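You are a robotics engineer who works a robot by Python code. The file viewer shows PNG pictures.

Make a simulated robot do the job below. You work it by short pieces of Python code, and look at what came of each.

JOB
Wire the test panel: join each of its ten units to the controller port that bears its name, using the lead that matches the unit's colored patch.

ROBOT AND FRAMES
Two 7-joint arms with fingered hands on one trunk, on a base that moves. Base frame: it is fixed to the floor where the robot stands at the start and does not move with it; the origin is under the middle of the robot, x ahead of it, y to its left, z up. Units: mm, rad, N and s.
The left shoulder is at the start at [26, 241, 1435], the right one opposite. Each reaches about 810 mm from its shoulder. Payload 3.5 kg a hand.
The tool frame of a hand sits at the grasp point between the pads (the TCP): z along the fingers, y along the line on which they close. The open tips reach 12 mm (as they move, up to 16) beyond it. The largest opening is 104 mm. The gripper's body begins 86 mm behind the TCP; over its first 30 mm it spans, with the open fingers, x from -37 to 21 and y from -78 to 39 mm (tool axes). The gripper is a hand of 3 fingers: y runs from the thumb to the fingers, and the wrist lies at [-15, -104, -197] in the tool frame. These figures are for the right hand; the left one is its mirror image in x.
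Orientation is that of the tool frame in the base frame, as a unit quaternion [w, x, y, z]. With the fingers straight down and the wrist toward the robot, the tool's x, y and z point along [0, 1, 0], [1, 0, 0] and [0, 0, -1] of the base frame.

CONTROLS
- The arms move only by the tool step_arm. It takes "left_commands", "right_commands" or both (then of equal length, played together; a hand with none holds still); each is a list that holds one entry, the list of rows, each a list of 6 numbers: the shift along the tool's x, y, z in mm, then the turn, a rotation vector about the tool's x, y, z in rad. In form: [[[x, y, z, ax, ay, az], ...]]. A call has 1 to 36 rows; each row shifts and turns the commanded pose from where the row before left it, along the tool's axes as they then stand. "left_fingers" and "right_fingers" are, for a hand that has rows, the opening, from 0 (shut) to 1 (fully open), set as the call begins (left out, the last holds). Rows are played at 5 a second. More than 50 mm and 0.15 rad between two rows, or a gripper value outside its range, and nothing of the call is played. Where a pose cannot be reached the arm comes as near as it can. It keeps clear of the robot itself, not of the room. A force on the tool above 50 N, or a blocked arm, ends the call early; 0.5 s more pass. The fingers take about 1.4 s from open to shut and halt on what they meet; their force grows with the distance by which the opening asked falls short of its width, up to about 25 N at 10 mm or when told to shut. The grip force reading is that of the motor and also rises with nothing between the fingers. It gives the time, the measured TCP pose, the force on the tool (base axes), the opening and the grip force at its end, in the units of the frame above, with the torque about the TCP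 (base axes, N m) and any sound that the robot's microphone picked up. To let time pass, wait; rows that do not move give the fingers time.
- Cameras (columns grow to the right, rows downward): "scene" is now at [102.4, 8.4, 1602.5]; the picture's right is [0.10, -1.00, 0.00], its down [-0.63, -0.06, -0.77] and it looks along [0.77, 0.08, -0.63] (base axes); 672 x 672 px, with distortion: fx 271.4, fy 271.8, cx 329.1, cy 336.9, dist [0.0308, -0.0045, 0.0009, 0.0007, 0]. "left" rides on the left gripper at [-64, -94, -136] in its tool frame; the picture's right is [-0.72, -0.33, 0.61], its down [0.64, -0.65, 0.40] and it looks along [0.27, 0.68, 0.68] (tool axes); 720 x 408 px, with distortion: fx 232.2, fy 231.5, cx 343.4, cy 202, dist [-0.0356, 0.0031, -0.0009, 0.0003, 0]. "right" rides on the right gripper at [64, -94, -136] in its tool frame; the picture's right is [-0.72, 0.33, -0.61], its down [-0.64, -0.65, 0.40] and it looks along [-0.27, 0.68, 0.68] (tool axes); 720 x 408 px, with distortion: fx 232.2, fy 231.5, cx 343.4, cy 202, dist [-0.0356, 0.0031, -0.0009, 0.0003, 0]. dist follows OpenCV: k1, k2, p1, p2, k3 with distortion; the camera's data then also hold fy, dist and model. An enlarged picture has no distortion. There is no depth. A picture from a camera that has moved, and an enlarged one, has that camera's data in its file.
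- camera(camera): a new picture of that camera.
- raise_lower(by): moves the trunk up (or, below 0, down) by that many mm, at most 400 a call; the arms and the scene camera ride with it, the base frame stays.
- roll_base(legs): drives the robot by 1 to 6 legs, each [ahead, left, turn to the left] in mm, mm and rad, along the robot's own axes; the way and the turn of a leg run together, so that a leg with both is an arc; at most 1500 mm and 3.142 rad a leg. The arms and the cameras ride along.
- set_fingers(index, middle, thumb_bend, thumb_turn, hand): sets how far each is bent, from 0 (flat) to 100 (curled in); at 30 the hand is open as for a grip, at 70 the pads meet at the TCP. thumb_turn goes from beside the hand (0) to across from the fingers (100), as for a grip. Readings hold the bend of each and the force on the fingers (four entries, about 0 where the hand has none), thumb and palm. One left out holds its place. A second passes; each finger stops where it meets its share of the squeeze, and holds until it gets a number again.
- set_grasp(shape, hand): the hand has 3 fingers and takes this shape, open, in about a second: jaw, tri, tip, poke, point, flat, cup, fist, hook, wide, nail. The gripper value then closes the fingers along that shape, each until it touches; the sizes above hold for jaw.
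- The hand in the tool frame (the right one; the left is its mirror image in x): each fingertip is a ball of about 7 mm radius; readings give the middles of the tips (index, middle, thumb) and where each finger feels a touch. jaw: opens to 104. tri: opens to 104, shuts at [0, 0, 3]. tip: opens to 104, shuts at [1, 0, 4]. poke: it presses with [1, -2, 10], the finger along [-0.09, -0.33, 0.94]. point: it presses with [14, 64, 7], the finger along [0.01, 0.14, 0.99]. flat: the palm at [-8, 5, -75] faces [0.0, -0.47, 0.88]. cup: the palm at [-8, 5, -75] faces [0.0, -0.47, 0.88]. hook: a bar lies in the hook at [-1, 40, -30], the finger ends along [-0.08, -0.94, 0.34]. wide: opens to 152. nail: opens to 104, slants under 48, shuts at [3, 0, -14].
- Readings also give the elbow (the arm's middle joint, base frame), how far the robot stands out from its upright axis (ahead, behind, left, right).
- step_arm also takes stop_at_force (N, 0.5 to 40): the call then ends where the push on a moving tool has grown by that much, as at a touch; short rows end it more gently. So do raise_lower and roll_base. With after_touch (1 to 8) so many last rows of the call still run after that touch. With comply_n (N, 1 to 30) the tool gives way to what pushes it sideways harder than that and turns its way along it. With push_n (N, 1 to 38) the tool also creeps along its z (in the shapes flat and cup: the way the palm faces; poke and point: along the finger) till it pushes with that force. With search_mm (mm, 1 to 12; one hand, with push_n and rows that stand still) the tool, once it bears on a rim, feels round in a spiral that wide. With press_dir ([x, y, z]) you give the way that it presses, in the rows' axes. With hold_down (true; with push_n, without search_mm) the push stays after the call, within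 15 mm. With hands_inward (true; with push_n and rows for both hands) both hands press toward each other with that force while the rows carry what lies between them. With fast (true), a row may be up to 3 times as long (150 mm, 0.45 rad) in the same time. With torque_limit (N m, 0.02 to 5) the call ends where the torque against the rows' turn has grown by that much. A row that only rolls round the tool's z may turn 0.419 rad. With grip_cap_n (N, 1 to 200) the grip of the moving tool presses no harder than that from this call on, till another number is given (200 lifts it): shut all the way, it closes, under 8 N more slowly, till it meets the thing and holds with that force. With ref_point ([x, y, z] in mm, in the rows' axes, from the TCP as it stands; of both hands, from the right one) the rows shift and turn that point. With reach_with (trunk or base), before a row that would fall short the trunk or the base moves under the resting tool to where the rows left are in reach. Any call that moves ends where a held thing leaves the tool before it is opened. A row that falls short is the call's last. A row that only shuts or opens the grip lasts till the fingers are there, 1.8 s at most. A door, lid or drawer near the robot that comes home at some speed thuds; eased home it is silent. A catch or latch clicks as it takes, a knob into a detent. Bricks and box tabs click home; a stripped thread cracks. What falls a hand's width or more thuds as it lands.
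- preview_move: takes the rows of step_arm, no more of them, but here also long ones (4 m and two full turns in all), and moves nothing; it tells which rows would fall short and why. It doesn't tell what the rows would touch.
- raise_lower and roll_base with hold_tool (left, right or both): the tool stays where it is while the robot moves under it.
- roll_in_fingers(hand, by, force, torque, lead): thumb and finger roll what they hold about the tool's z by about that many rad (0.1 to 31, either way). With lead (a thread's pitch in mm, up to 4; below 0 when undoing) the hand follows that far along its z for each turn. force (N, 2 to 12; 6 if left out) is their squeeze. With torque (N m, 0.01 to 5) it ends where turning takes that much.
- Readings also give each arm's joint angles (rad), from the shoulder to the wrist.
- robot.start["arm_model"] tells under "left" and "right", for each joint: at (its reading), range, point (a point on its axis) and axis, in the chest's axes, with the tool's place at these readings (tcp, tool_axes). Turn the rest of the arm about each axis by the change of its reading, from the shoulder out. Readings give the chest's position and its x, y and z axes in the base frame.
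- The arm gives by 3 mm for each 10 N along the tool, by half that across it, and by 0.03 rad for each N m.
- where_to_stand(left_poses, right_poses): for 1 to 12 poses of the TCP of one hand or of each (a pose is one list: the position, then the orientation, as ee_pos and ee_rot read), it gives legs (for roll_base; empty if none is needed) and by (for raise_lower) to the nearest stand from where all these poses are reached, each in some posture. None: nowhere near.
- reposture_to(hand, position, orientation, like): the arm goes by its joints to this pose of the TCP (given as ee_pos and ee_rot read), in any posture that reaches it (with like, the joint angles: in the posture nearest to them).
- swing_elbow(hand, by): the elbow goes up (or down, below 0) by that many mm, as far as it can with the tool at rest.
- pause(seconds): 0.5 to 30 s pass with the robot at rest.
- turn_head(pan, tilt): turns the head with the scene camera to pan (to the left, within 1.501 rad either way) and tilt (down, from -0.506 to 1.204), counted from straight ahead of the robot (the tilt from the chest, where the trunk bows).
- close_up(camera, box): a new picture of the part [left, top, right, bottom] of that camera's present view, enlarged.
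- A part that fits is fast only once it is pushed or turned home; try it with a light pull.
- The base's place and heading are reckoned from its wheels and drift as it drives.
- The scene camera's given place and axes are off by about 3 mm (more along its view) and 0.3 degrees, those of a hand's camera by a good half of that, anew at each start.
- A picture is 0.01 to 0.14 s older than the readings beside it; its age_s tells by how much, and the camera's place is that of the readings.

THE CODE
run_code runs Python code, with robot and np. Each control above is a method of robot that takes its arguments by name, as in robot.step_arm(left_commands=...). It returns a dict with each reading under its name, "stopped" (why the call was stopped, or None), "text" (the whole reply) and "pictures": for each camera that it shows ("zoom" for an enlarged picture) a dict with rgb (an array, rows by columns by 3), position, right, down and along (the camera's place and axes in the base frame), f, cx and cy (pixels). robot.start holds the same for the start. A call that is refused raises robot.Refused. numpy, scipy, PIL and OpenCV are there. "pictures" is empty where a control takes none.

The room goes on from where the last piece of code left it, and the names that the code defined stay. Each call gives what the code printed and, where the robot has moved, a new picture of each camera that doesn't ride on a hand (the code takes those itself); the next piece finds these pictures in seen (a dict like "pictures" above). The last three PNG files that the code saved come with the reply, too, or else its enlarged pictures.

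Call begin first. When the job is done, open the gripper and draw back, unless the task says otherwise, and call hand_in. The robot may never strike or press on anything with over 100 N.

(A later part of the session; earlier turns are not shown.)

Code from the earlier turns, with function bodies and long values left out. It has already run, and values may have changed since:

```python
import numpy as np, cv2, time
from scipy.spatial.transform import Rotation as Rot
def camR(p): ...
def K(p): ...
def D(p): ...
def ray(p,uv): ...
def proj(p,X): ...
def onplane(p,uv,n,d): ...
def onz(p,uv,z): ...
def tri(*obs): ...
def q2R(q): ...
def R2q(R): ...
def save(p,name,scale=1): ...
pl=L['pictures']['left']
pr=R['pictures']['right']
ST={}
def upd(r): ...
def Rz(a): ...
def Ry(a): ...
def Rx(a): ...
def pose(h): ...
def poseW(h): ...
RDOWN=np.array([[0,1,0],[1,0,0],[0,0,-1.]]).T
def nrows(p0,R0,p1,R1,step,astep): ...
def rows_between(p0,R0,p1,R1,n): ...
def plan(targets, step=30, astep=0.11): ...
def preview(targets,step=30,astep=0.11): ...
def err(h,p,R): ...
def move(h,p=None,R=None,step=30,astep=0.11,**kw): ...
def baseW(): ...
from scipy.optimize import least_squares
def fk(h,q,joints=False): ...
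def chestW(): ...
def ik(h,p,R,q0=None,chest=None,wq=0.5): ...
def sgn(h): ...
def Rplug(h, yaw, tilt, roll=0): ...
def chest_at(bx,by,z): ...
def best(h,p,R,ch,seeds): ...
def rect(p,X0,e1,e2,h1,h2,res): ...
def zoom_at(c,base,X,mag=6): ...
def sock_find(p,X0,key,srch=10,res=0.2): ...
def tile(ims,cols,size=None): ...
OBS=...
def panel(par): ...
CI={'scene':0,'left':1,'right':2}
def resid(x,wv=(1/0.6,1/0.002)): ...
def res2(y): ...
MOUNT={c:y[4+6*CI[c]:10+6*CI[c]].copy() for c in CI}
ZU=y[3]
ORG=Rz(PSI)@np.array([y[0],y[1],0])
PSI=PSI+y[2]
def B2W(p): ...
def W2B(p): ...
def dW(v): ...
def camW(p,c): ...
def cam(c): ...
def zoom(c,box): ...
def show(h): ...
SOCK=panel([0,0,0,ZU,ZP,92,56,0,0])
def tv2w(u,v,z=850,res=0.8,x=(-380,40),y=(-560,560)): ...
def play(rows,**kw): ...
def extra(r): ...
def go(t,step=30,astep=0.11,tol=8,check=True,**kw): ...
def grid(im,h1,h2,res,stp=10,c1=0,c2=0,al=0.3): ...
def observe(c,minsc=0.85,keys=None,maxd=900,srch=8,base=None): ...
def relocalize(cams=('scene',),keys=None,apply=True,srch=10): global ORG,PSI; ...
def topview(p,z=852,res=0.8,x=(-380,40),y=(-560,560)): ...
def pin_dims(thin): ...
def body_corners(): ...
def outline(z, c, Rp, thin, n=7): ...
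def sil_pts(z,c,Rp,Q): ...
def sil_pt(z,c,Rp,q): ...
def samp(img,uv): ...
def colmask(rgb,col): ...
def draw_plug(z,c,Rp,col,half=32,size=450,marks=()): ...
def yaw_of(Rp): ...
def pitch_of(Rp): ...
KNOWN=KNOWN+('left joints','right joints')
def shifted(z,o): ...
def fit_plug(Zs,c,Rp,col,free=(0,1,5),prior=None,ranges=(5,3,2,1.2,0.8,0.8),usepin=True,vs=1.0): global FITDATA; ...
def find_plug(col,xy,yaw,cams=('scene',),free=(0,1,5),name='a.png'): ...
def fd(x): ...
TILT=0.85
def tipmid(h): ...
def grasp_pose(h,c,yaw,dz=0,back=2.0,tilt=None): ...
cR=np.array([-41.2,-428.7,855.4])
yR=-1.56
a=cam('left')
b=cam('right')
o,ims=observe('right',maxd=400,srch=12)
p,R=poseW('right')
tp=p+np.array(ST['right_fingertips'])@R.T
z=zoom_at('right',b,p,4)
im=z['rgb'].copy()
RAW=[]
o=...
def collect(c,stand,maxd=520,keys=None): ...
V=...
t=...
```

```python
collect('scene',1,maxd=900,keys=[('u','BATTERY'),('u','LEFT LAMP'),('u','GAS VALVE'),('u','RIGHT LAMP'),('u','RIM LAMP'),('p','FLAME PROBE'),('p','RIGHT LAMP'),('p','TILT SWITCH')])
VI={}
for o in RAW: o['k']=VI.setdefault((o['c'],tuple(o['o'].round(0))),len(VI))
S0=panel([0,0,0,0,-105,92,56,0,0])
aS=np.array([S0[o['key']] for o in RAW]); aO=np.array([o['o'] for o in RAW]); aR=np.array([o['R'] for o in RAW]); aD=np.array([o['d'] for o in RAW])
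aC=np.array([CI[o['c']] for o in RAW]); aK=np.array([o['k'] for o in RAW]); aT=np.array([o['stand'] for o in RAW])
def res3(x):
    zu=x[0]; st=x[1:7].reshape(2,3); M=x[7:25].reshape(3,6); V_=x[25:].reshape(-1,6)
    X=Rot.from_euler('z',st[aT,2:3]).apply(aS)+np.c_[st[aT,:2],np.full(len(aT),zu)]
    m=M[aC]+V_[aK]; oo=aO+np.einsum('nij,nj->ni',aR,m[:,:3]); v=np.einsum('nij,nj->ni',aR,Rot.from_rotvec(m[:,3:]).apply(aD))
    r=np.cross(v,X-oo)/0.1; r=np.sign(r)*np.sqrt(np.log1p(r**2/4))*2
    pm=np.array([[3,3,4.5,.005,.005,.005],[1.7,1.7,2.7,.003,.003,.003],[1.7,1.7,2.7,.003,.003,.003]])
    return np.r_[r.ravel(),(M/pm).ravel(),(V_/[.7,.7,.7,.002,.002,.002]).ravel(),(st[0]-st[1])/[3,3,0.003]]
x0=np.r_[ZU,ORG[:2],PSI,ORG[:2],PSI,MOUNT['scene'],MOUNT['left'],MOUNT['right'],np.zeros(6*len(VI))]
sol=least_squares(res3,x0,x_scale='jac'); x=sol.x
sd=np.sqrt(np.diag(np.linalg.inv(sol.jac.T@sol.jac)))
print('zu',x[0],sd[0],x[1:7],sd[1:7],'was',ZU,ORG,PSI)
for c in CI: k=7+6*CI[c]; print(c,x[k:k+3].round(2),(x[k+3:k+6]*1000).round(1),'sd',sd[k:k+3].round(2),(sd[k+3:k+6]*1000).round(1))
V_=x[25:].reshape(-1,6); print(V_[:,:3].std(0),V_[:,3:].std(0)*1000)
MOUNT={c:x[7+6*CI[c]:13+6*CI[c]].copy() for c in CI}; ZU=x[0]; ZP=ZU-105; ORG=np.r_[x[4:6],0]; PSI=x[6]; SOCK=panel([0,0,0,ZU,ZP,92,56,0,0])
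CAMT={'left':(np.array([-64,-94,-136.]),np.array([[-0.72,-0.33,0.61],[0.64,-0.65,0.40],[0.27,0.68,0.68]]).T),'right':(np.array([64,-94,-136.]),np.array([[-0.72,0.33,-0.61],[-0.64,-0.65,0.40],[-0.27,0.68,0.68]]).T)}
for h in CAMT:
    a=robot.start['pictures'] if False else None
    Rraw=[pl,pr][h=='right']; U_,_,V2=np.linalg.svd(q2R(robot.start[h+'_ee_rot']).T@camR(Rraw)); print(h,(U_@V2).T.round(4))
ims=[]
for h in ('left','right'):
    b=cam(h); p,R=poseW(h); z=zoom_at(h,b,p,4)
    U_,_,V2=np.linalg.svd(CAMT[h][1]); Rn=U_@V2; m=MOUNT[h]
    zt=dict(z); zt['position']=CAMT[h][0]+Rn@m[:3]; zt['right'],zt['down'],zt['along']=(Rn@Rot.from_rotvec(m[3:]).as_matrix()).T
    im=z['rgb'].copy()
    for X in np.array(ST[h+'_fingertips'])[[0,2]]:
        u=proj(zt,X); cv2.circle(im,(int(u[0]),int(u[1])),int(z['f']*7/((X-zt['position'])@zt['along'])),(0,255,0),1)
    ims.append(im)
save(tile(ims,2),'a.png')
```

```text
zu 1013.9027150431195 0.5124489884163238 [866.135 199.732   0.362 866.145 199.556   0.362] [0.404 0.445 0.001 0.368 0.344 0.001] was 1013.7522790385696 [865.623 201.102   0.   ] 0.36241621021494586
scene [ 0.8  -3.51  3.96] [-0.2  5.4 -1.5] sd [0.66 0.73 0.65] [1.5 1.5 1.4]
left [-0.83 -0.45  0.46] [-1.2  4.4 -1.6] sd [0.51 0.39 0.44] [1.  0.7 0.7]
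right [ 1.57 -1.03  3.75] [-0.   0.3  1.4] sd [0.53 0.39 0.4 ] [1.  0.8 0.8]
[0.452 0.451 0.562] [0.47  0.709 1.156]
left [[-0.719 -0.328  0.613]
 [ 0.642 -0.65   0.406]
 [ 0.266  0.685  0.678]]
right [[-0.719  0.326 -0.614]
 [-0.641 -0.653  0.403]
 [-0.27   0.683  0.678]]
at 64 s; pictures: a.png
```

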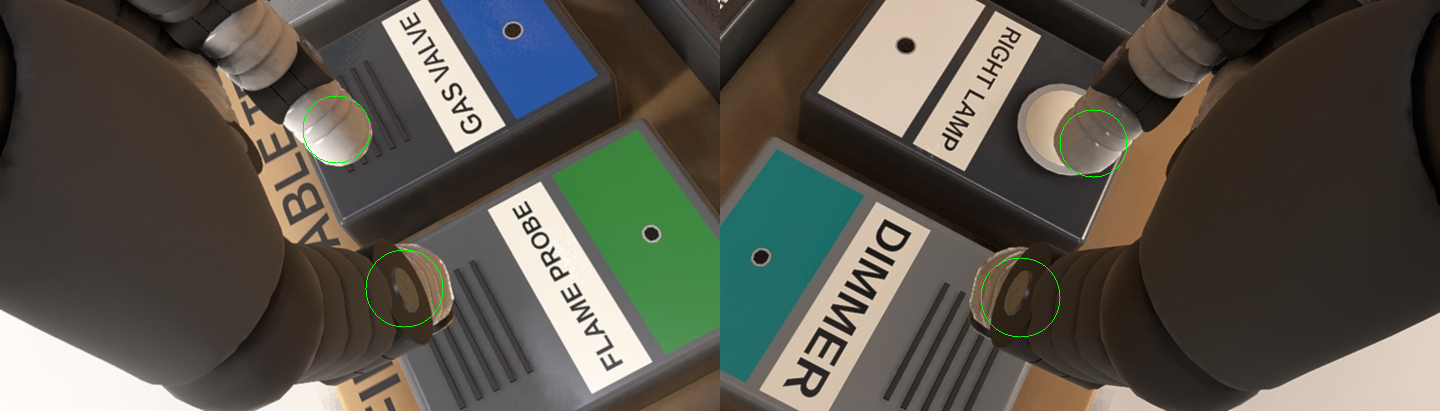

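```python
r=go({'left':[([-200,280,1010],Rplug('left',0.8,0.6))],'right':[([-220,-420,1010],Rplug('right',-0.8,0.7))]})
r=upd(robot.set_grasp(shape='poke',hand='left')); print(ST['left_fingertips'],ST['left_bend'])
cL,RL,_=find_plug('purple',(-41,63),np.pi/2,name=None)
cR,RR,_=find_plug('purple',(-41,-429),-np.pi/2,name=None)
Rpk=Ry(-0.55)@RDOWN; tip=np.array(ST['left_fingertips'][0])
def pk(x,y,z): return (np.array([x,y,z])-Rpk@tip,Rpk)
r=go({'left':[pk(-70,cL[1]-7,930),pk(-30,cL[1]-7,880)]}); r=upd(robot.pause(seconds=0.5)); show('left')
b=cam('right'); z=zoom_at('right',b,[-40,60,900],4); save(z,'a.png',1.4)
a=cam('left'); save(zoom_at('left',a,[-40,60,870],2),'b.png',1.4)
```

```text
[[-2.3, 5.1, 3.7], [9.9, -2.9, -44.1], [-10.2, 2.6, -36.5]] [69.0, 91.0, 100.0, 94.0]
purple c [-40.9  63.7 855.4] yaw 1.571 [(75, 89, [0.0, -0.3])]
purple c [ -41.  -428.   855.4] yaw -1.564 [(60, 87, [0.0, -0.4])]
left p [-37.5  61.2 880.7] x [0.    1.    0.006] z [ 0.516  0.005 -0.856] F [-0.2  0.5 -0.1] open 0.0 grip 0.0 q [ 0.48  0.2  -0.52  1.55 -0.35 -0.78  0.75]
Traceback (most recent call last):
  File "code26", line 9, in <module>
    b=cam('right'); z=zoom_at('right',b,[-40,60,900],4); save(z,'a.png',1.4)
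                                                         ~~~~^^^^^^^^^^^^^^^
AttributeError: 'NoneType' object has no attribute '__array_interface__'
at 72 s; pictures: scene, 454_zoom.png, 456_zoom.png
```

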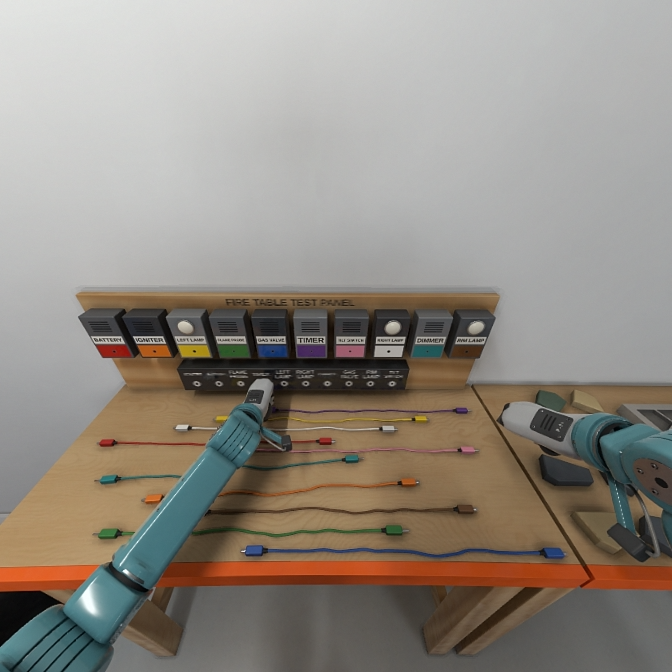

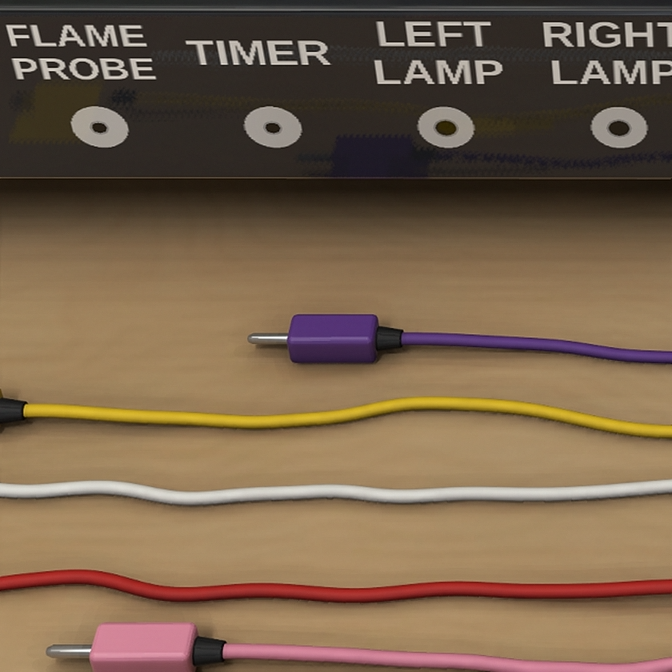

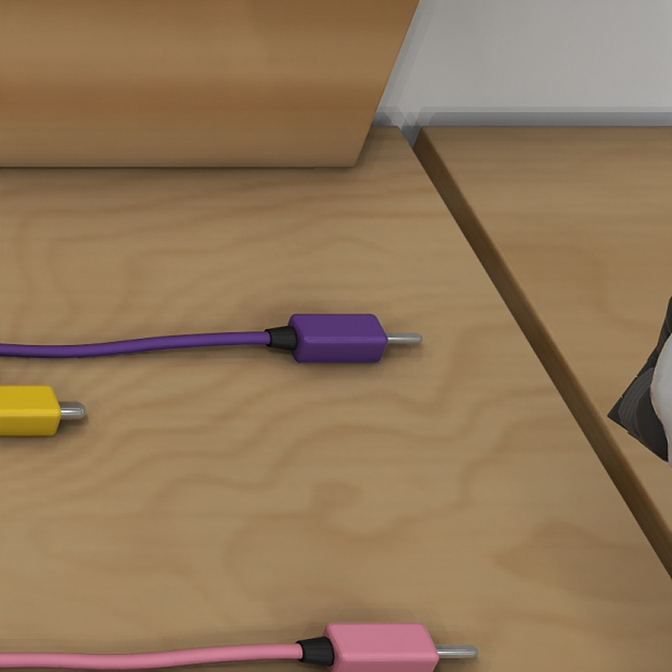

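```python
print(B2W(ST['left_elbow']))
r=go({'right':[([-150,-280,990],Rplug('right',0,0.8))]})
b=cam('right'); z=zoom_at('right',b,[-70,60,900],3); save(z,'a.png',1.4)
a=cam('left'); save(zoom_at('left',a,[-40,60,870],2),'b.png',1.4)
```

```text
[-472.21   203.123  962.6  ]
at 74 s; pictures: scene, a.png, b.png
```

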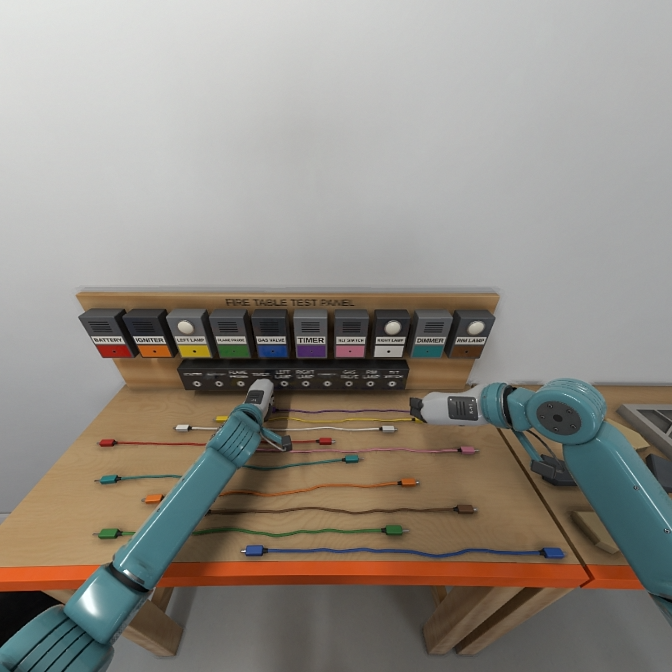

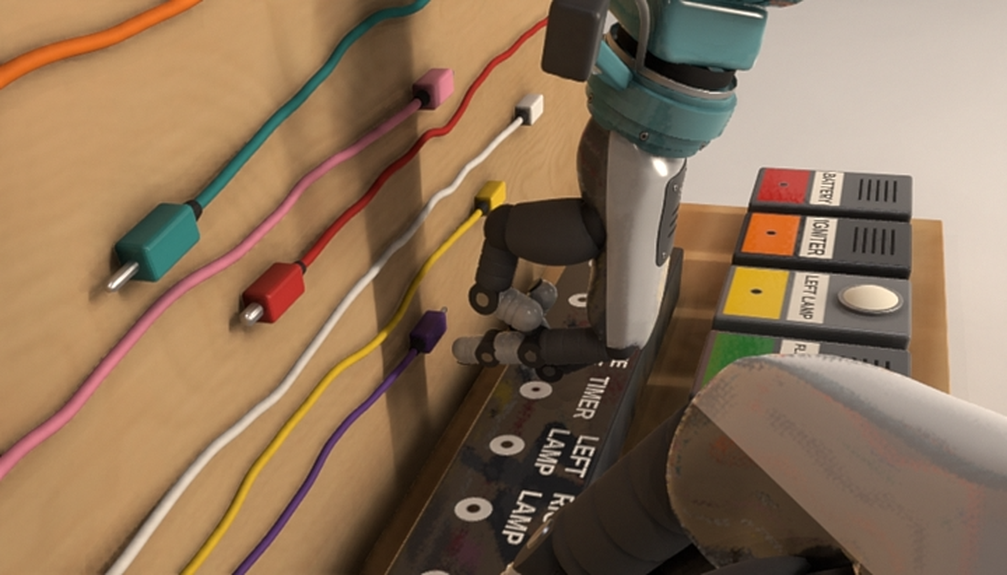

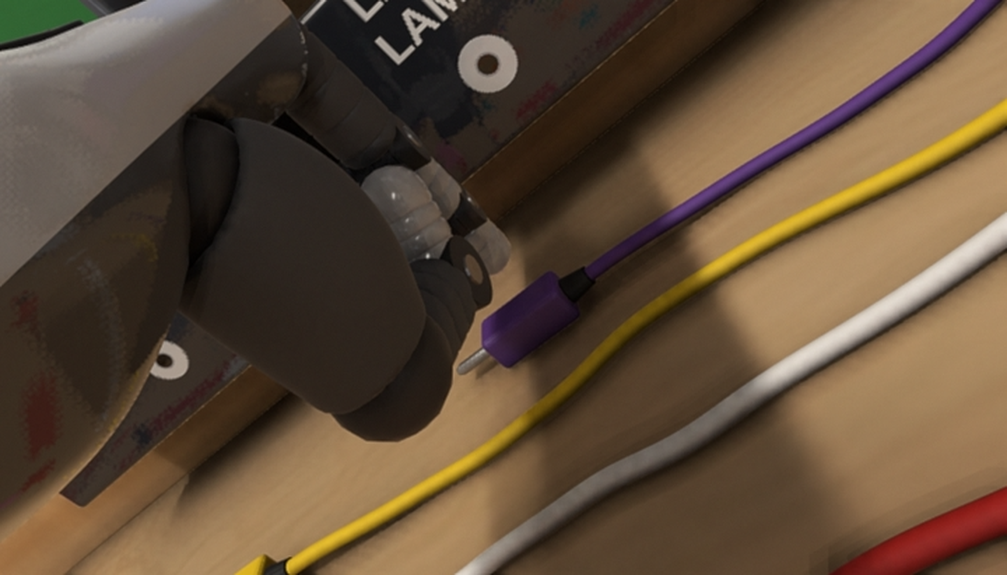

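```python
r=go({'left':[pk(-23,cL[1]-6,868)]},step=8,stop_at_force=4)
r=go({'left':[pk(-23,cL[1]-6,853)]},step=1.5,stop_at_force=2.5,tol=0); show('left')
p,R=poseW('left'); b0=p+R@tip; print('ball',b0)
r=move('left',p+[0,0,1.8])
p,R=poseW('left'); print(p+R@tip)
r=go({'left':[(p+[-35.5-b0[0],0,0],R)]},step=2,stop_at_force=4); show('left')
p,R=poseW('left')
r=go({'left':[(p+[5,0,0],R),(p+[5,0,25],R),(p+[-60,40,80],R)]},step=15)
r=go({'left':[([-190,260,1000],Rplug('left',0.8,0.6))]})
cL,RL,ims=find_plug('purple',(-46,63),np.pi/2,name=None)
s=cam('scene'); z=zoom_at('scene',s,cL,6)
save(grid(rect(z,[-50,60,853],[0,-1,0],[-1,0,0],70,50,0.15),70,50,0.15,10,-60,50),'a.png')
```

```text
NOTE ["stopped in row 10 (left hand): the force on the tool changed by as much as was asked; the commanded pose now lies on the row's line, as far along as the tool got"]
STOPPED stopped in row 10 (left hand): the force on the tool changed by as much as was asked; the commanded pose now lies on the row's line, as far along as the tool got
left p [-28.8  60.5 858.5] x [-0.     1.    -0.005] z [ 0.525 -0.004 -0.851] F [-0.2 -0.2  1.8] open 0.0 grip 0.0 q [ 0.51  0.21 -0.56  1.43 -0.42 -0.7   0.87]
ball [-22.506  58.164 858.039]
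[-22.934  56.188 858.439]
left p [-41.7  59.2 859.5] x [-0.003  1.    -0.005] z [ 0.526 -0.003 -0.85 ] F [0.7 0.2 0.6] open 0.0 grip 0.0 q [ 0.47  0.22 -0.56  1.5  -0.42 -0.73  0.87]
purple c [-46.8  64.6 855.4] yaw 1.58 [(3, 91, [0.0, -0.0])]
at 84 s; pictures: scene, a.png
```

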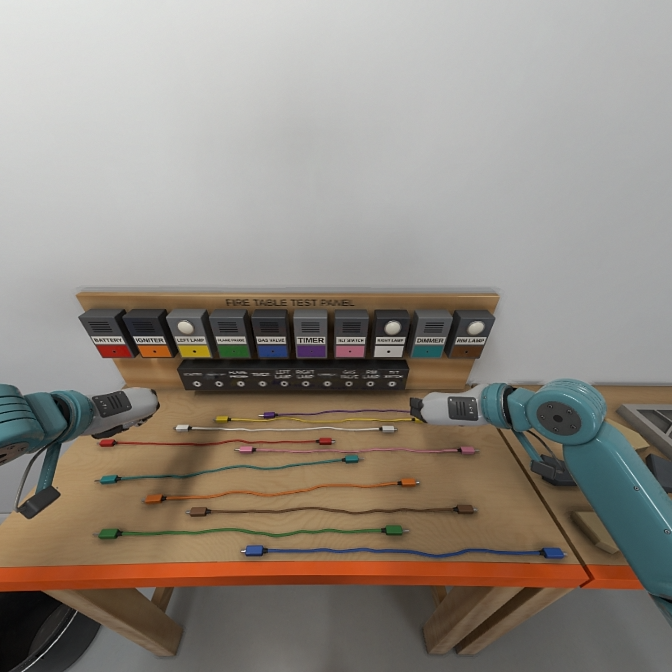

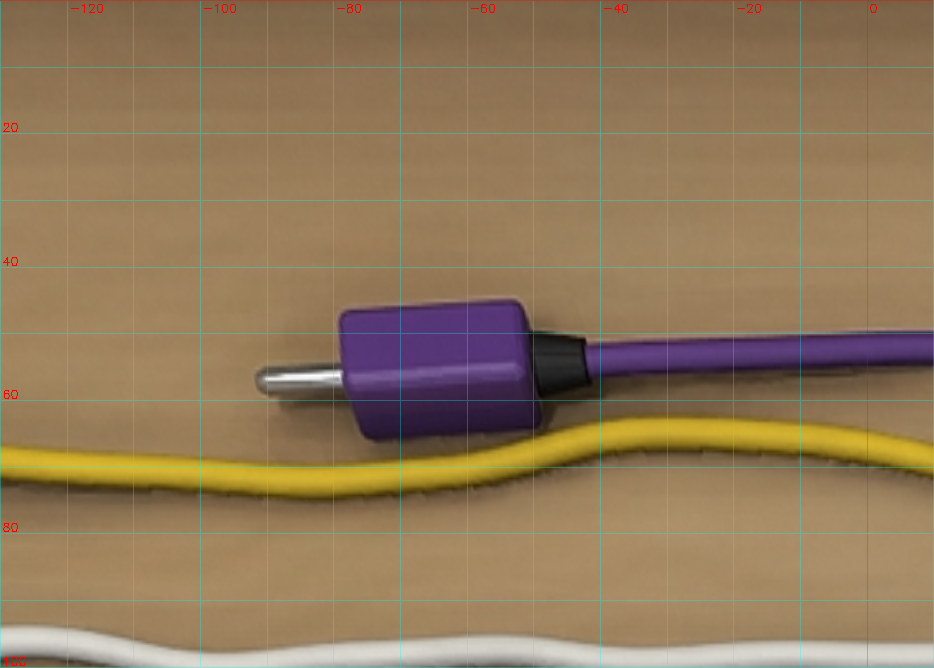

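```python
r=go({'left':[pk(-90,80,920),pk(-69,66,872)]})
r=go({'left':[pk(-69,66,855)]},step=1.5,stop_at_force=1.5,tol=0); show('left')
p,R=poseW('left'); b0=p+R@tip; print('ball',b0)
r=go({'left':[(p+[-13,0,-0.5],R)]},step=2,stop_at_force=5); show('left')
p,R=poseW('left')
r=go({'left':[(p+[0,0,25],R),(p+[-50,40,80],R)]},step=15)
r=go({'left':[([-190,260,1000],Rplug('left',0.8,0.6))]})
cL,RL,ims=find_plug('purple',(-53,64),np.pi/2,name=None)
def topzoom(c,h1=70,h2=50,res=0.15,mag=6,name='a.png'):
    s=cam('scene'); z=zoom_at('scene',s,[c[0],c[1],853],mag)
    im=grid(rect(z,[c[0],c[1],853],[0,-1,0],[-1,0,0],h1,h2,res),h1,h2,res,10,-c[1],-c[0])
    if name: save(im,name)
    return im
topzoom(cL)
```

```text
NOTE ["stopped in row 12 (left hand): the force on the tool changed by as much as was asked; the commanded pose now lies on the row's line, as far along as the tool got"]
STOPPED stopped in row 12 (left hand): the force on the tool changed by as much as was asked; the commanded pose now lies on the row's line, as far along as the tool got
left p [-75.9  68.  860.6] x [ 0.001  1.    -0.007] z [ 0.522 -0.007 -0.853] F [ 0.4 -0.9  0.7] open 0.0 grip 0.1 q [ 0.37  0.27 -0.55  1.66 -0.42 -0.78  0.86]
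ball [-69.581  65.728 860.124]
left p [-88.7  67.7 860.6] x [-0.001  1.    -0.005] z [ 0.522 -0.004 -0.853] F [ 0.  -0.4  0.9] open 0.0 grip 0.0 q [ 0.33  0.28 -0.55  1.71 -0.43 -0.79  0.86]
purple c [-57.2  63.1 855.4] yaw 1.64 [(64, 90, [-0.0, -0.4])]
at 96 s; pictures: scene, a.png
```

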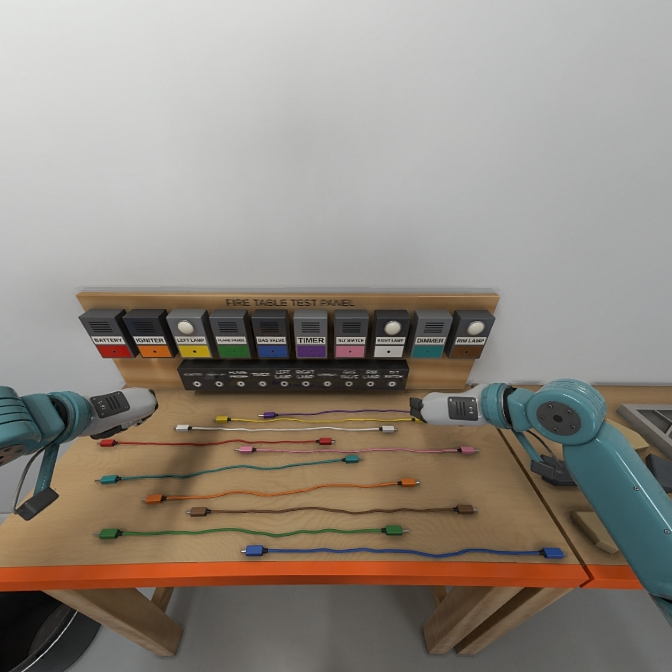

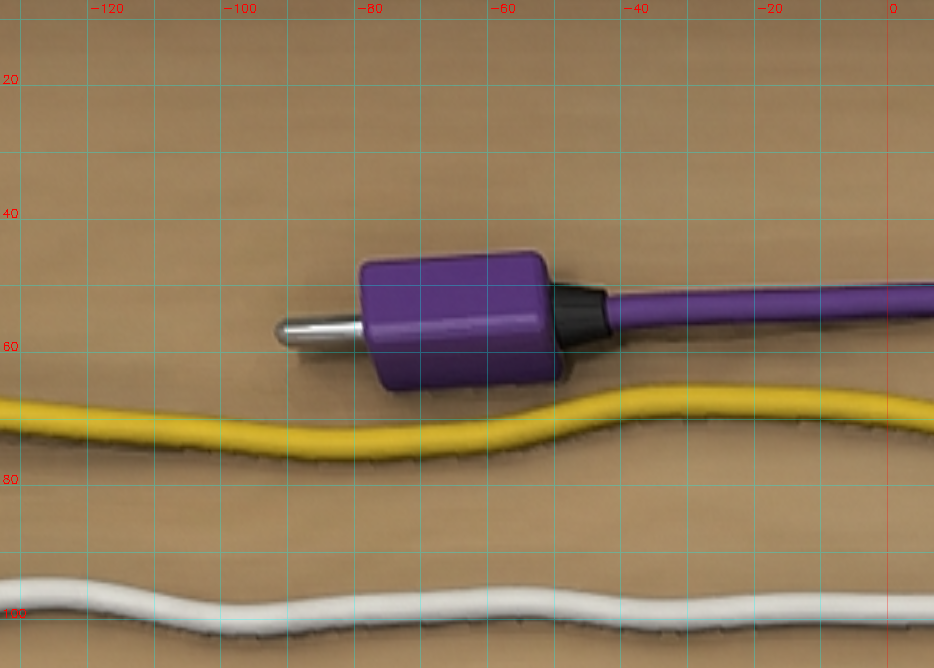

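```python
r=upd(robot.set_grasp(shape='tip',hand='left'))
yL=yaw_of(RL)
r=go({'left':[grasp_pose('left',[-110,130,0],yL,80)]},left_fingers=0.2)
r=upd(robot.pause(seconds=0.5)); print(ST['left_fingertips'])
# thumb must come down at about x=-60: pinch centre at -42 would put the knuckle too near the controller, so yaw the hand a little
pp,R=grasp_pose('left',[-47,106,0],yL-0.15,20); print('PIP x',(pp+R@[0,44,-30])[0],'knuckle',(pp+R@[0,42,-60])[0],'thumb',pp+R@np.array(ST['left_fingertips'][2]))
r=go({'left':[(pp+[-20,0,10],R),(pp,R)]},step=10,stop_at_force=4); show('left'); print(B2W(ST['left_elbow']))
b=cam('right'); z=zoom_at('right',b,[-70,60,900],3); save(z,'a.png',1.4)
a=cam('left'); save(zoom_at('left',a,[-55,90,870],2),'b.png',1.4)
```

```text
[[0.6, 16.3, 3.6], [9.0, -3.8, -46.7], [-0.3, -19.1, 2.9]]
PIP x -4.753084031991328 knuckle -8.572013582988447 thumb [-65.66  104.783 877.037]
left p [-48.7 103.7 881.2] x [0.049 0.654 0.755] z [ 0.053  0.753 -0.656] F [-1.  -0.4 -0.2] open 18.4 grip 0.0 q [ 0.95  0.07 -1.    1.07 -0.3  -1.5   0.44]
[-373.401  155.421 1043.6  ]
at 103 s; pictures: scene, a.png, b.png
```

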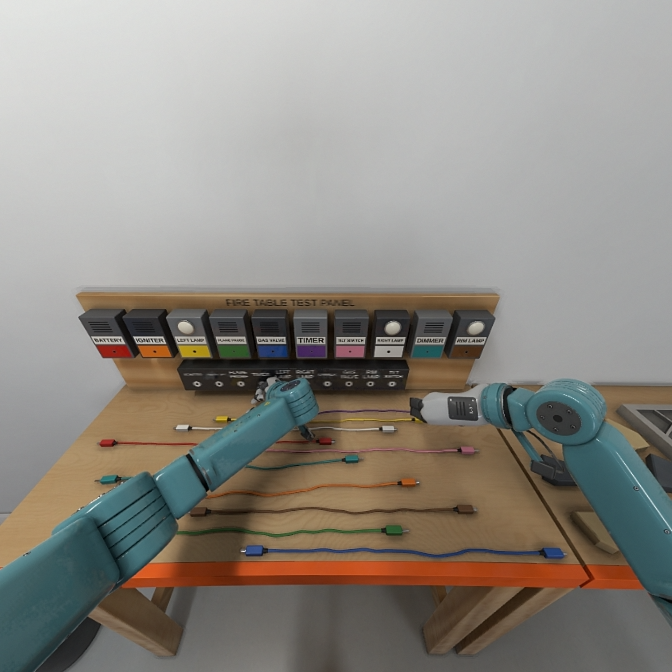

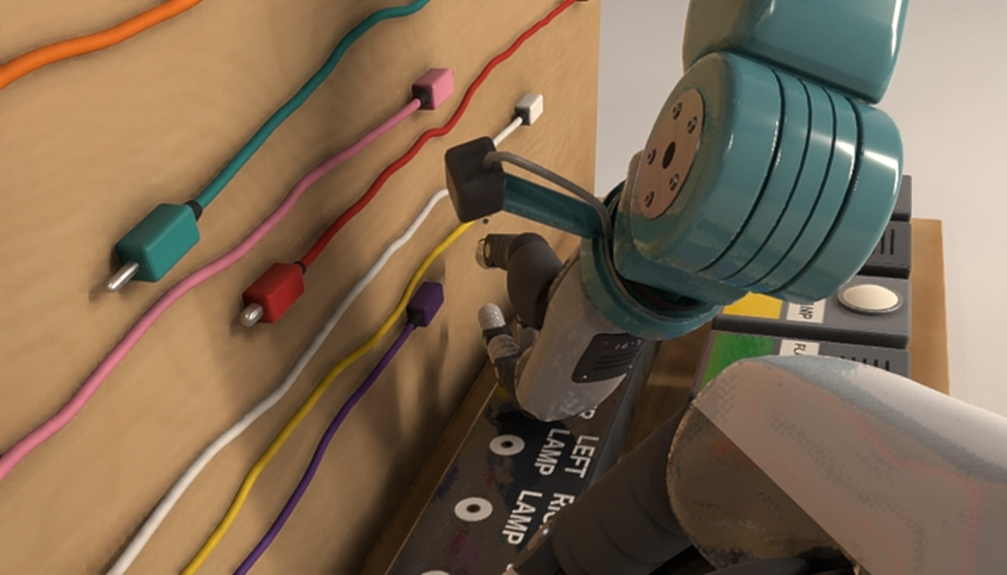

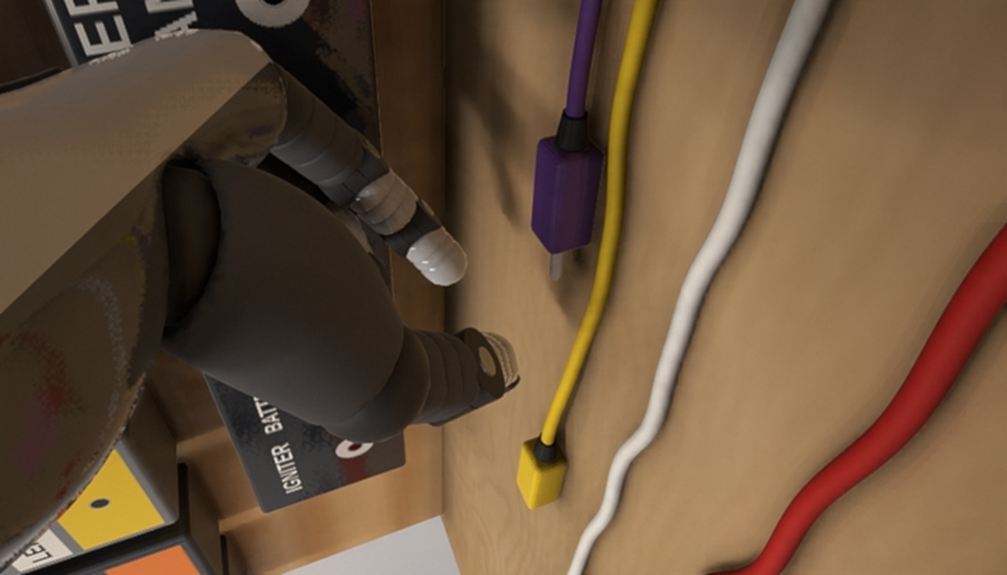

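```python
KNOWN=KNOWN+('stopped in row',)
pp,R=grasp_pose('left',[-51,110,0],yL-0.1,12)
r=go({'left':[(pp+[0,0,6],R)]},step=5,left_fingers=0.04); r=upd(robot.pause(seconds=0.8)); print(ST['left_fingertips'])
r=go({'left':[(pp+[0,0,-4],R)]},step=5,stop_at_force=3,tol=0)
r=go({'left':[(pp+[0,0,-16],R)]},step=1.2,stop_at_force=2.0,tol=0); show('left')
p,R=poseW('left'); print('tips',p+np.array(ST['left_fingertips'])[[0,2]]@R.T); zc=p[2]
ax=np.array([np.cos(yL),np.sin(yL),0])
p1,R1=grasp_pose('left',cL+ax*45,yL); p1[2]=zc+0.5
r=go({'left':[(p1,R1),(p1,R1),(p1,R1)]},step=2,astep=0.03,left_fingers=0.21,stop_at_force=5); show('left')
a=cam('left'); save(zoom_at('left',a,[-55,90,860],3),'b.png',1.4)
b=cam('right'); z=zoom_at('right',b,[-70,60,880],5); save(z,'a.png',1.4)
```

```text
[[-0.8, 9.1, 4.1], [9.0, -3.8, -46.7], [-1.0, -9.7, 3.4]]
STOPPED stopped in row 8 (left hand): the force on the tool changed by as much as was asked; the commanded pose now lies on the row's line, as far along as the tool got
left p [-52.3 104.9 862.6] x [0.02  0.659 0.752] z [ 0.023  0.752 -0.659] F [-0.1 -0.1  0. ] open 3.6 grip 0.0 q [ 0.94  0.04 -1.    0.99 -0.33 -1.48  0.5 ]
tips [[-43.106 107.147 859.301]
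 [-61.917 107.061 859.6  ]]
left p [-58.9 103.7 862. ] x [-0.043  0.656  0.753] z [-0.046  0.752 -0.658] F [0.4 1.1 0.5] open 18.9 grip 0.1 q [ 0.95 -0.01 -0.99  0.91 -0.35 -1.53  0.55]
at 109 s; pictures: scene, b.png, a.png
```

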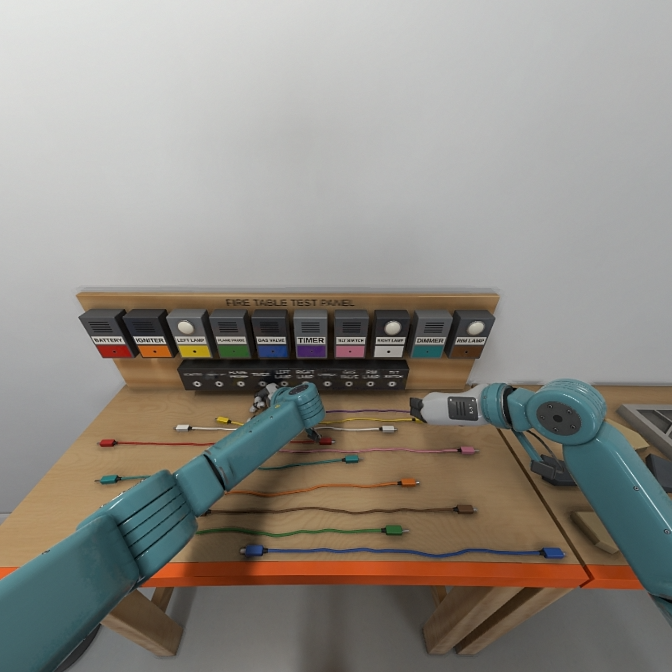

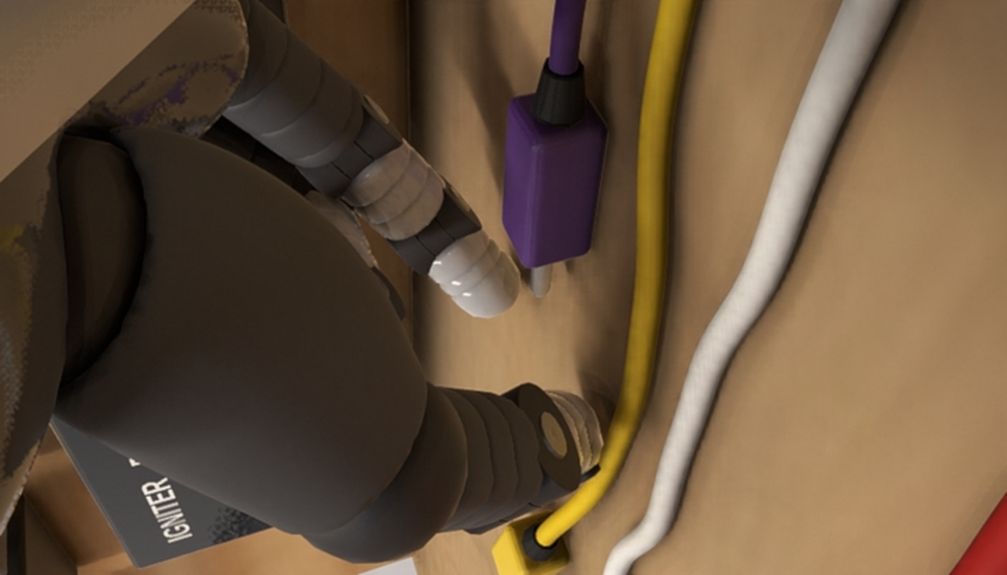

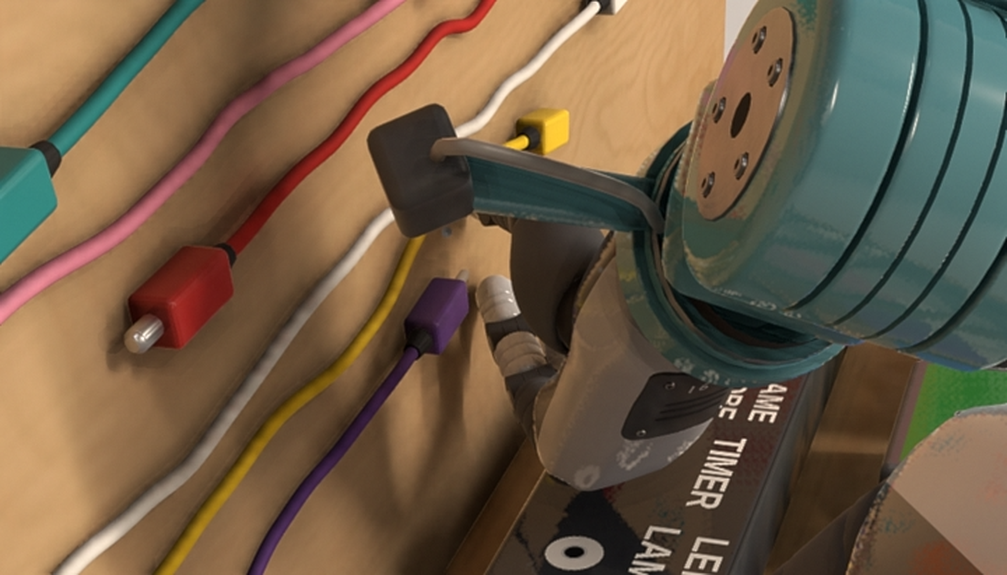

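```python
def rel(h,d,n=1,hold=0,rot=None,**kw):
    p,R=poseW(h); rows=rows_between(p,R,p+np.array(d,float),R if rot is None else Rot.from_rotvec(rot).as_matrix()@R,n)+[[0.]*6]*hold
    return play({h:rows},**kw)
def tipsW(h):
    p,R=poseW(h); return p+np.array(ST[h+'_fingertips'])[[0,2]]@R.T
print(ST['left_finger forces'])
for i in range(5):
    r=rel('left',[0,0,-0.8],hold=2); print(tipsW('left')[:,2].round(1),ST['left_finger forces'],dW(ST['left_wrist_force']).round(1),[l for l in r['text'].split('\n') if 'touch' in l or 'mean' in l])
    if max(ST['left_finger forces'])>2.5: break
print(r['text'])
```

```text
[0.1, 0.0, 0.0, 0.1, 0.0, 0.0]
[857.8 858.1] [0.0, 0.1, 0.1, 0.0, 0.1, 0.1] [ 0.6 -0.9  2.1] ['left_mean force: [0.06, -0.16, 0.95]', 'right_mean force: [0.21, 0.01, -0.02]']
[857.6 857.9] [0.0, 0.1, 0.0, 0.0, 0.1, 0.0] [0.7 0.1 0.4] ['left_mean force: [0.44, -0.15, 0.96]', 'right_mean force: [-0.04, 0.0, 0.07]']
[857.4 858.5] [0.1, 0.0, 0.0, 0.0, 0.0, 0.0] [0.7 0.8 1.1] ['left_mean force: [1.06, -0.1, 1.99]', 'right_mean force: [0.27, -0.29, -0.3]']
[858.  858.7] [0.0, 0.0, 0.0, 0.1, 0.0, 0.0] [ 0.6 -0.8  3.8] ['left_mean force: [0.49, 0.04, 3.18]', 'right_mean force: [0.06, 0.0, 0.04]']
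[858.4 858.9] [2.5, 0.1, 0.0, 0.1, 0.0, 0.0] [ 0.1 -1.   5.4] ['left_mean force: [-0.06, -1.05, 6.27]', 'left_touch: [[-2.9, 19.5, 11.9], -, -]', 'right_mean force: [-0.18, -0.05, 0.23]']
time_s: 113.4
left_ee_pos: [776.0, 274.8, 860.7]
left_ee_rot: [-0.347, 0.493, 0.765, 0.226]
left_wrist_force: [0.4, -0.9, 5.4]
left_mean force: [-0.06, -1.05, 6.27]
left_torque: [-0.01, 0.06, -0.07]
left_opening: 23.0
left_grip_force: 0.0
left_shape: tip
left_bend: [61.0, 93.0, 60.0, 100.0]
left_finger forces: [2.5, 0.1, 0.0, 0.1, 0.0, 0.0]
left_fingertips: [[0.5, 18.1, 4.2], [9.0, -3.8, -46.7], [0.4, -19.2, 3.1]]
left_touch: [[-2.9, 19.5, 11.9], -, -]
left_joint angles: [0.956, -0.019, -0.984, 0.888, -0.349, -1.524, 0.555]
left_elbow: [475.6, 186.8, 1049.6]
right_ee_pos: [825.3, -115.5, 988.9]
right_ee_rot: [0.384, -0.164, 0.906, 0.069]
right_wrist_force: [-0.3, -0.2, 0.5]
right_mean force: [-0.18, -0.05, 0.23]
right_torque: [-0.01, -0.04, -0.02]
right_opening: 20.2
right_grip_force: 0.1
right_shape: tip
right_bend: [61.0, 93.0, 63.0, 100.0]
right_finger forces: [0.0, 0.0, 0.0, 0.1, 0.0, 0.0]
right_fingertips: [[0.1, 17.6, 3.7], [-9.6, -2.7, -46.8], [0.7, -19.0, 2.9]]
right_joint angles: [0.424, 0.564, -0.187, 2.065, 1.014, -1.229, -1.311]
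right_elbow: [567.5, -428.3, 996.9]
left joints allow a turn about the tool's z of: [1.222, -0.349]
trunk travel left (down, up): [-329.0, 425.0]
robot x, y, heading: [268.7, -116.7, 0.365]
stands out: [655.0, 240.0, 304.0, 469.0]
chest position: [307.4, -102.5, 1234.9]
chest axes: [[0.9298, 0.3529, -0.1046], [-0.3548, 0.9349, 0.0002], [0.0978, 0.0369, 0.9945]]
head pan, tilt: [0.0, 0.602]
at 113 s; pictures: scene
```

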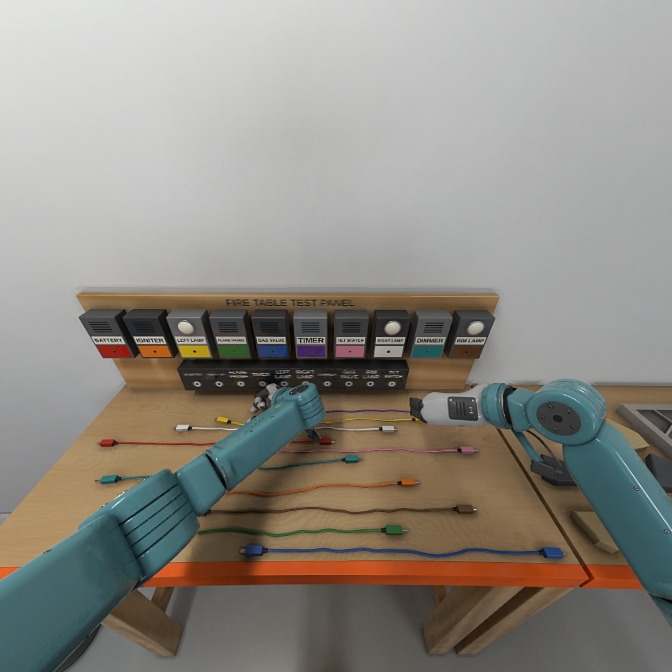

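```python
r=rel('left',[0,0,3.0],hold=2); print(dW(ST['left_mean force']))
p,R=poseW('left'); p1,R1=grasp_pose('left',cL,yL)
d=p1-p; d[2]=0; print(d)
r=rel('left',d,n=14,hold=2,stop_at_force=5); show('left'); print(tipsW('left'),dW(ST['left_mean force']))
a=cam('left'); save(zoom_at('left',a,[-55,64,860],4),'b.png',1.4)
b=cam('right'); z=zoom_at('right',b,[-57,64,865],8); save(z,'a.png',1.4)
```

```text
[-0.77   1.383  2.79 ]
[  2.541 -44.228   0.   ]
left p [-55.1  60.5 862.1] x [-0.043  0.656  0.753] z [-0.046  0.752 -0.658] F [ 0.3 -0.  -0.1] open 19.7 grip 0.1 q [ 1.15 -0.12 -1.4   0.67  0.04 -1.51  0.76]
[[-37.238  65.107 859.753]
 [-73.658  61.064 860.407]] [-0.306  0.266  0.37 ]
at 118 s; pictures: scene, b.png, a.png
```

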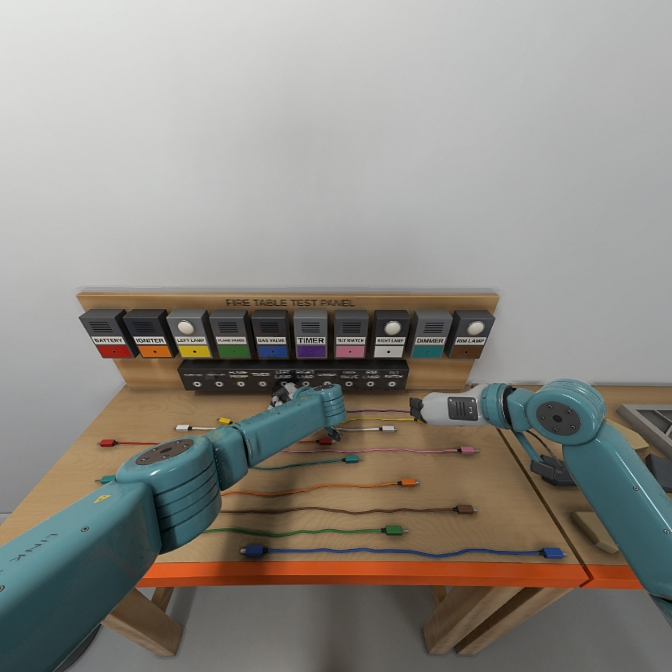

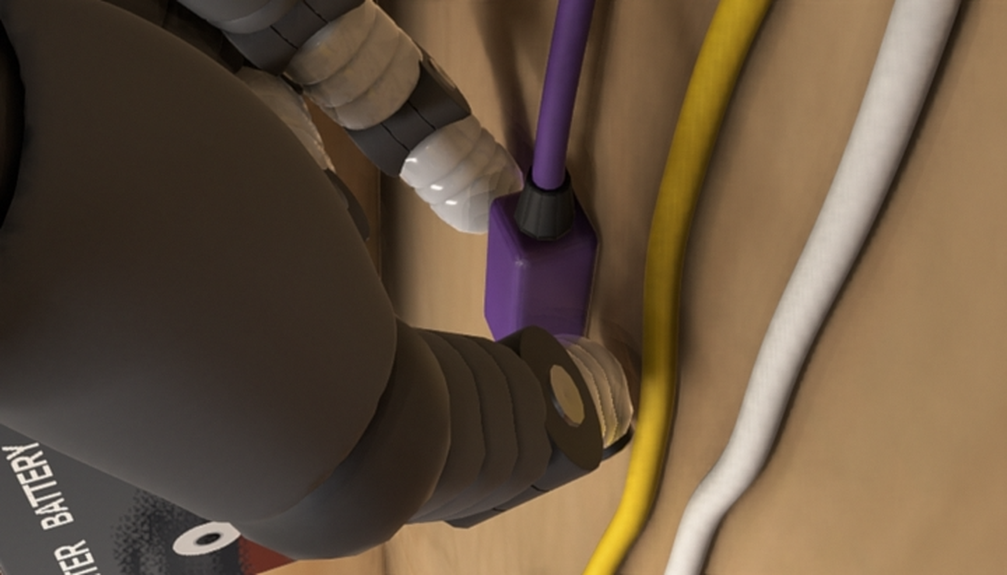

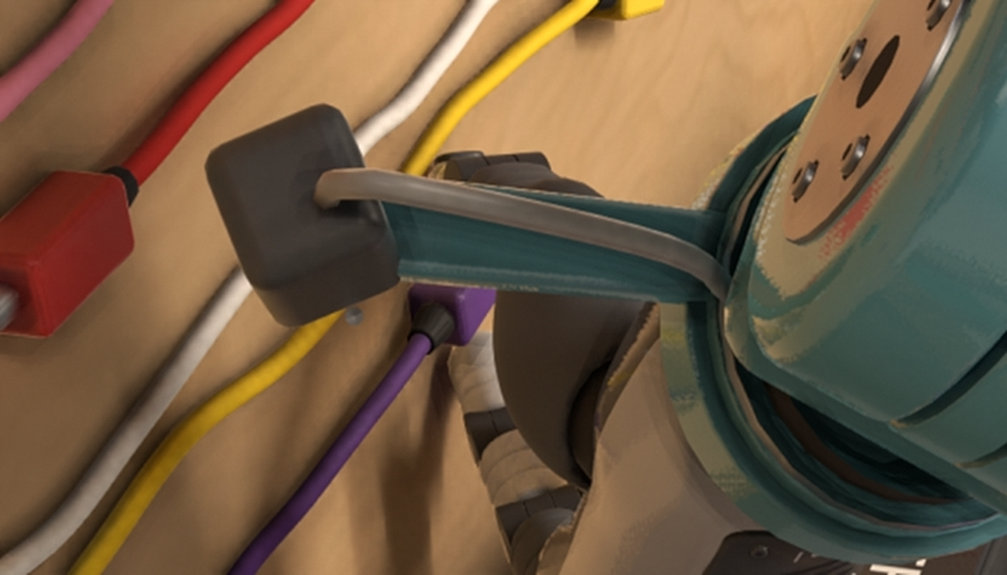

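```python
lib9=r'''
def orth(M):
    U_,_,V_=np.linalg.svd(M); return U_@V_
_Rr=orth(np.array([[-0.719,0.327,-0.6135],[-0.6415,-0.6515,0.4045],[-0.268,0.684,0.678]]).T)
_Rl=orth(np.array([[-0.719,-0.327,0.6135],[0.6415,-0.6515,0.4045],[0.268,0.684,0.678]]).T)
CAMT={'left':(np.array([-64.2,-94.,-135.7]),_Rl),'right':(np.array([64.2,-94.,-135.7]),_Rr)}
FUSED={}
def camW(p,c):
    p=dict(p); R=orth(Rz(PSI).T@camR(p)); o=B2W(p['position']); m=MOUNT[c]
    if c!='scene':
        t,Rn=CAMT[c]; Rt=R@Rn.T; pt,Rs=poseW(c); Rf=orth(Rt+Rs); pf=(o-Rf@t+pt)/2; FUSED[c]=(pf,Rf)
        o=pf+Rf@t; R=Rf@Rn
    p['position']=o+R@m[:3]; R=R@Rot.from_rotvec(m[3:]).as_matrix()
    p['right'],p['down'],p['along']=R.T; return p
def rel(h,d,n=1,hold=0,rot=None,**kw):
    p,R=poseW(h); rows=rows_between(p,R,p+np.array(d,float),R if rot is None else Rot.from_rotvec(rot).as_matrix()@R,n)+[[0.]*6]*hold
    return play({h:rows},**kw)
def tipsW(h):
    p,R=poseW(h); return p+np.array(ST[h+'_fingertips'])[[0,2]]@R.T
def meanF(h): return dW(ST.get(h+'_mean force',ST[h+'_wrist_force']))
HELD={}
def plugW(h,fused=False):
    p,R=FUSED[h] if fused else poseW(h); col,ct,Rt=HELD[h]; return p+R@ct,R@Rt
def nominal(h,col):
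    Rt=Rplug(h,0,TILT).T; t=np.array(ST[h+'_fingertips']); return (col,(t[0]+t[2])/2+Rt@[2,0,-2.3],Rt)
def other(h): return 'left' if h=='right' else 'right'
def inhand(h,cams,name='a.png',ranges=(3,2,1.2,0.8,0.6,0.5),prior=(2,1,1.5,.08,.1,.1),store=True):
    col=HELD[h][0]; bases={k:cam(k) for k in set(cams)|{h}}; c,Rp=plugW(h,True)
    Zs=[z for z in (zoom_at(k,bases[k],c+Rp[:,0]*5,{'scene':10,h:4}.get(k,6)) for k in cams) if z is not None]
    c,Rp,inl,ZZ=fit_plug(Zs,c,Rp,col,free=range(6),prior=prior,ranges=ranges)
    p,R=FUSED[h]; ct=R.T@(c-p); Rt=R.T@Rp; n=nominal(h,col)
    print(h,col,'offset from nominal (along,left,up)',(n[2].T@(ct-n[1])).round(1),'rot(roll,pitchdown,yaw)',Rot.from_matrix(n[2].T@Rt).as_rotvec().round(3),inl)
    if store: HELD[h]=(col,ct,Rt)
    ims=[draw_plug(z,c,Rp,col) for z in ZZ]
    if name: save(tile(ims,len(ims)),name)
    return ims
'''
open('lib9.py','w').write(lib9); exec(lib9)
r=rel('left',[-0.8,0,-1.3],hold=2); print(meanF('left'))
r=rel('left',[0,0,0],hold=7,left_fingers=0.0); show('left'); print(meanF('left'),ST['left_fingertips'],ST['left_finger forces'],ST.get('left_touch'))
HELD['left']=nominal('left','purple')
ims=inhand('left',('left','scene'),store=False)
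a=cam('left'); save(zoom_at('left',a,[-55,64,860],4),'b.png',1.4)
```

```text
[-0.271  0.103  0.92 ]
left p [-54.9  59.1 860.9] x [-0.043  0.656  0.753] z [-0.046  0.752 -0.658] F [0.2 0.3 2.7] open 2.9 grip 25.0 q [ 1.15 -0.13 -1.4   0.67  0.04 -1.51  0.76]
[ 0.168 -0.149  2.18 ] [[-0.8, 9.2, 3.7], [7.7, -3.1, -56.8], [1.6, -11.0, 3.4]] [27.2, 0.1, 0.0, 0.0, 24.3, 0.0] [[-0.7, 6.2, 5.5], None, [0.0, -7.4, 2.9]]
left purple offset from nominal (along,left,up) [ 0.   0.1 -0.1] rot(roll,pitchdown,yaw) [0.001 0.019 0.008] [(10, 75, [-0.1, -0.0]), (0, 89, [0.0, 0.0])]
at 121 s; pictures: scene, a.png, b.png
```

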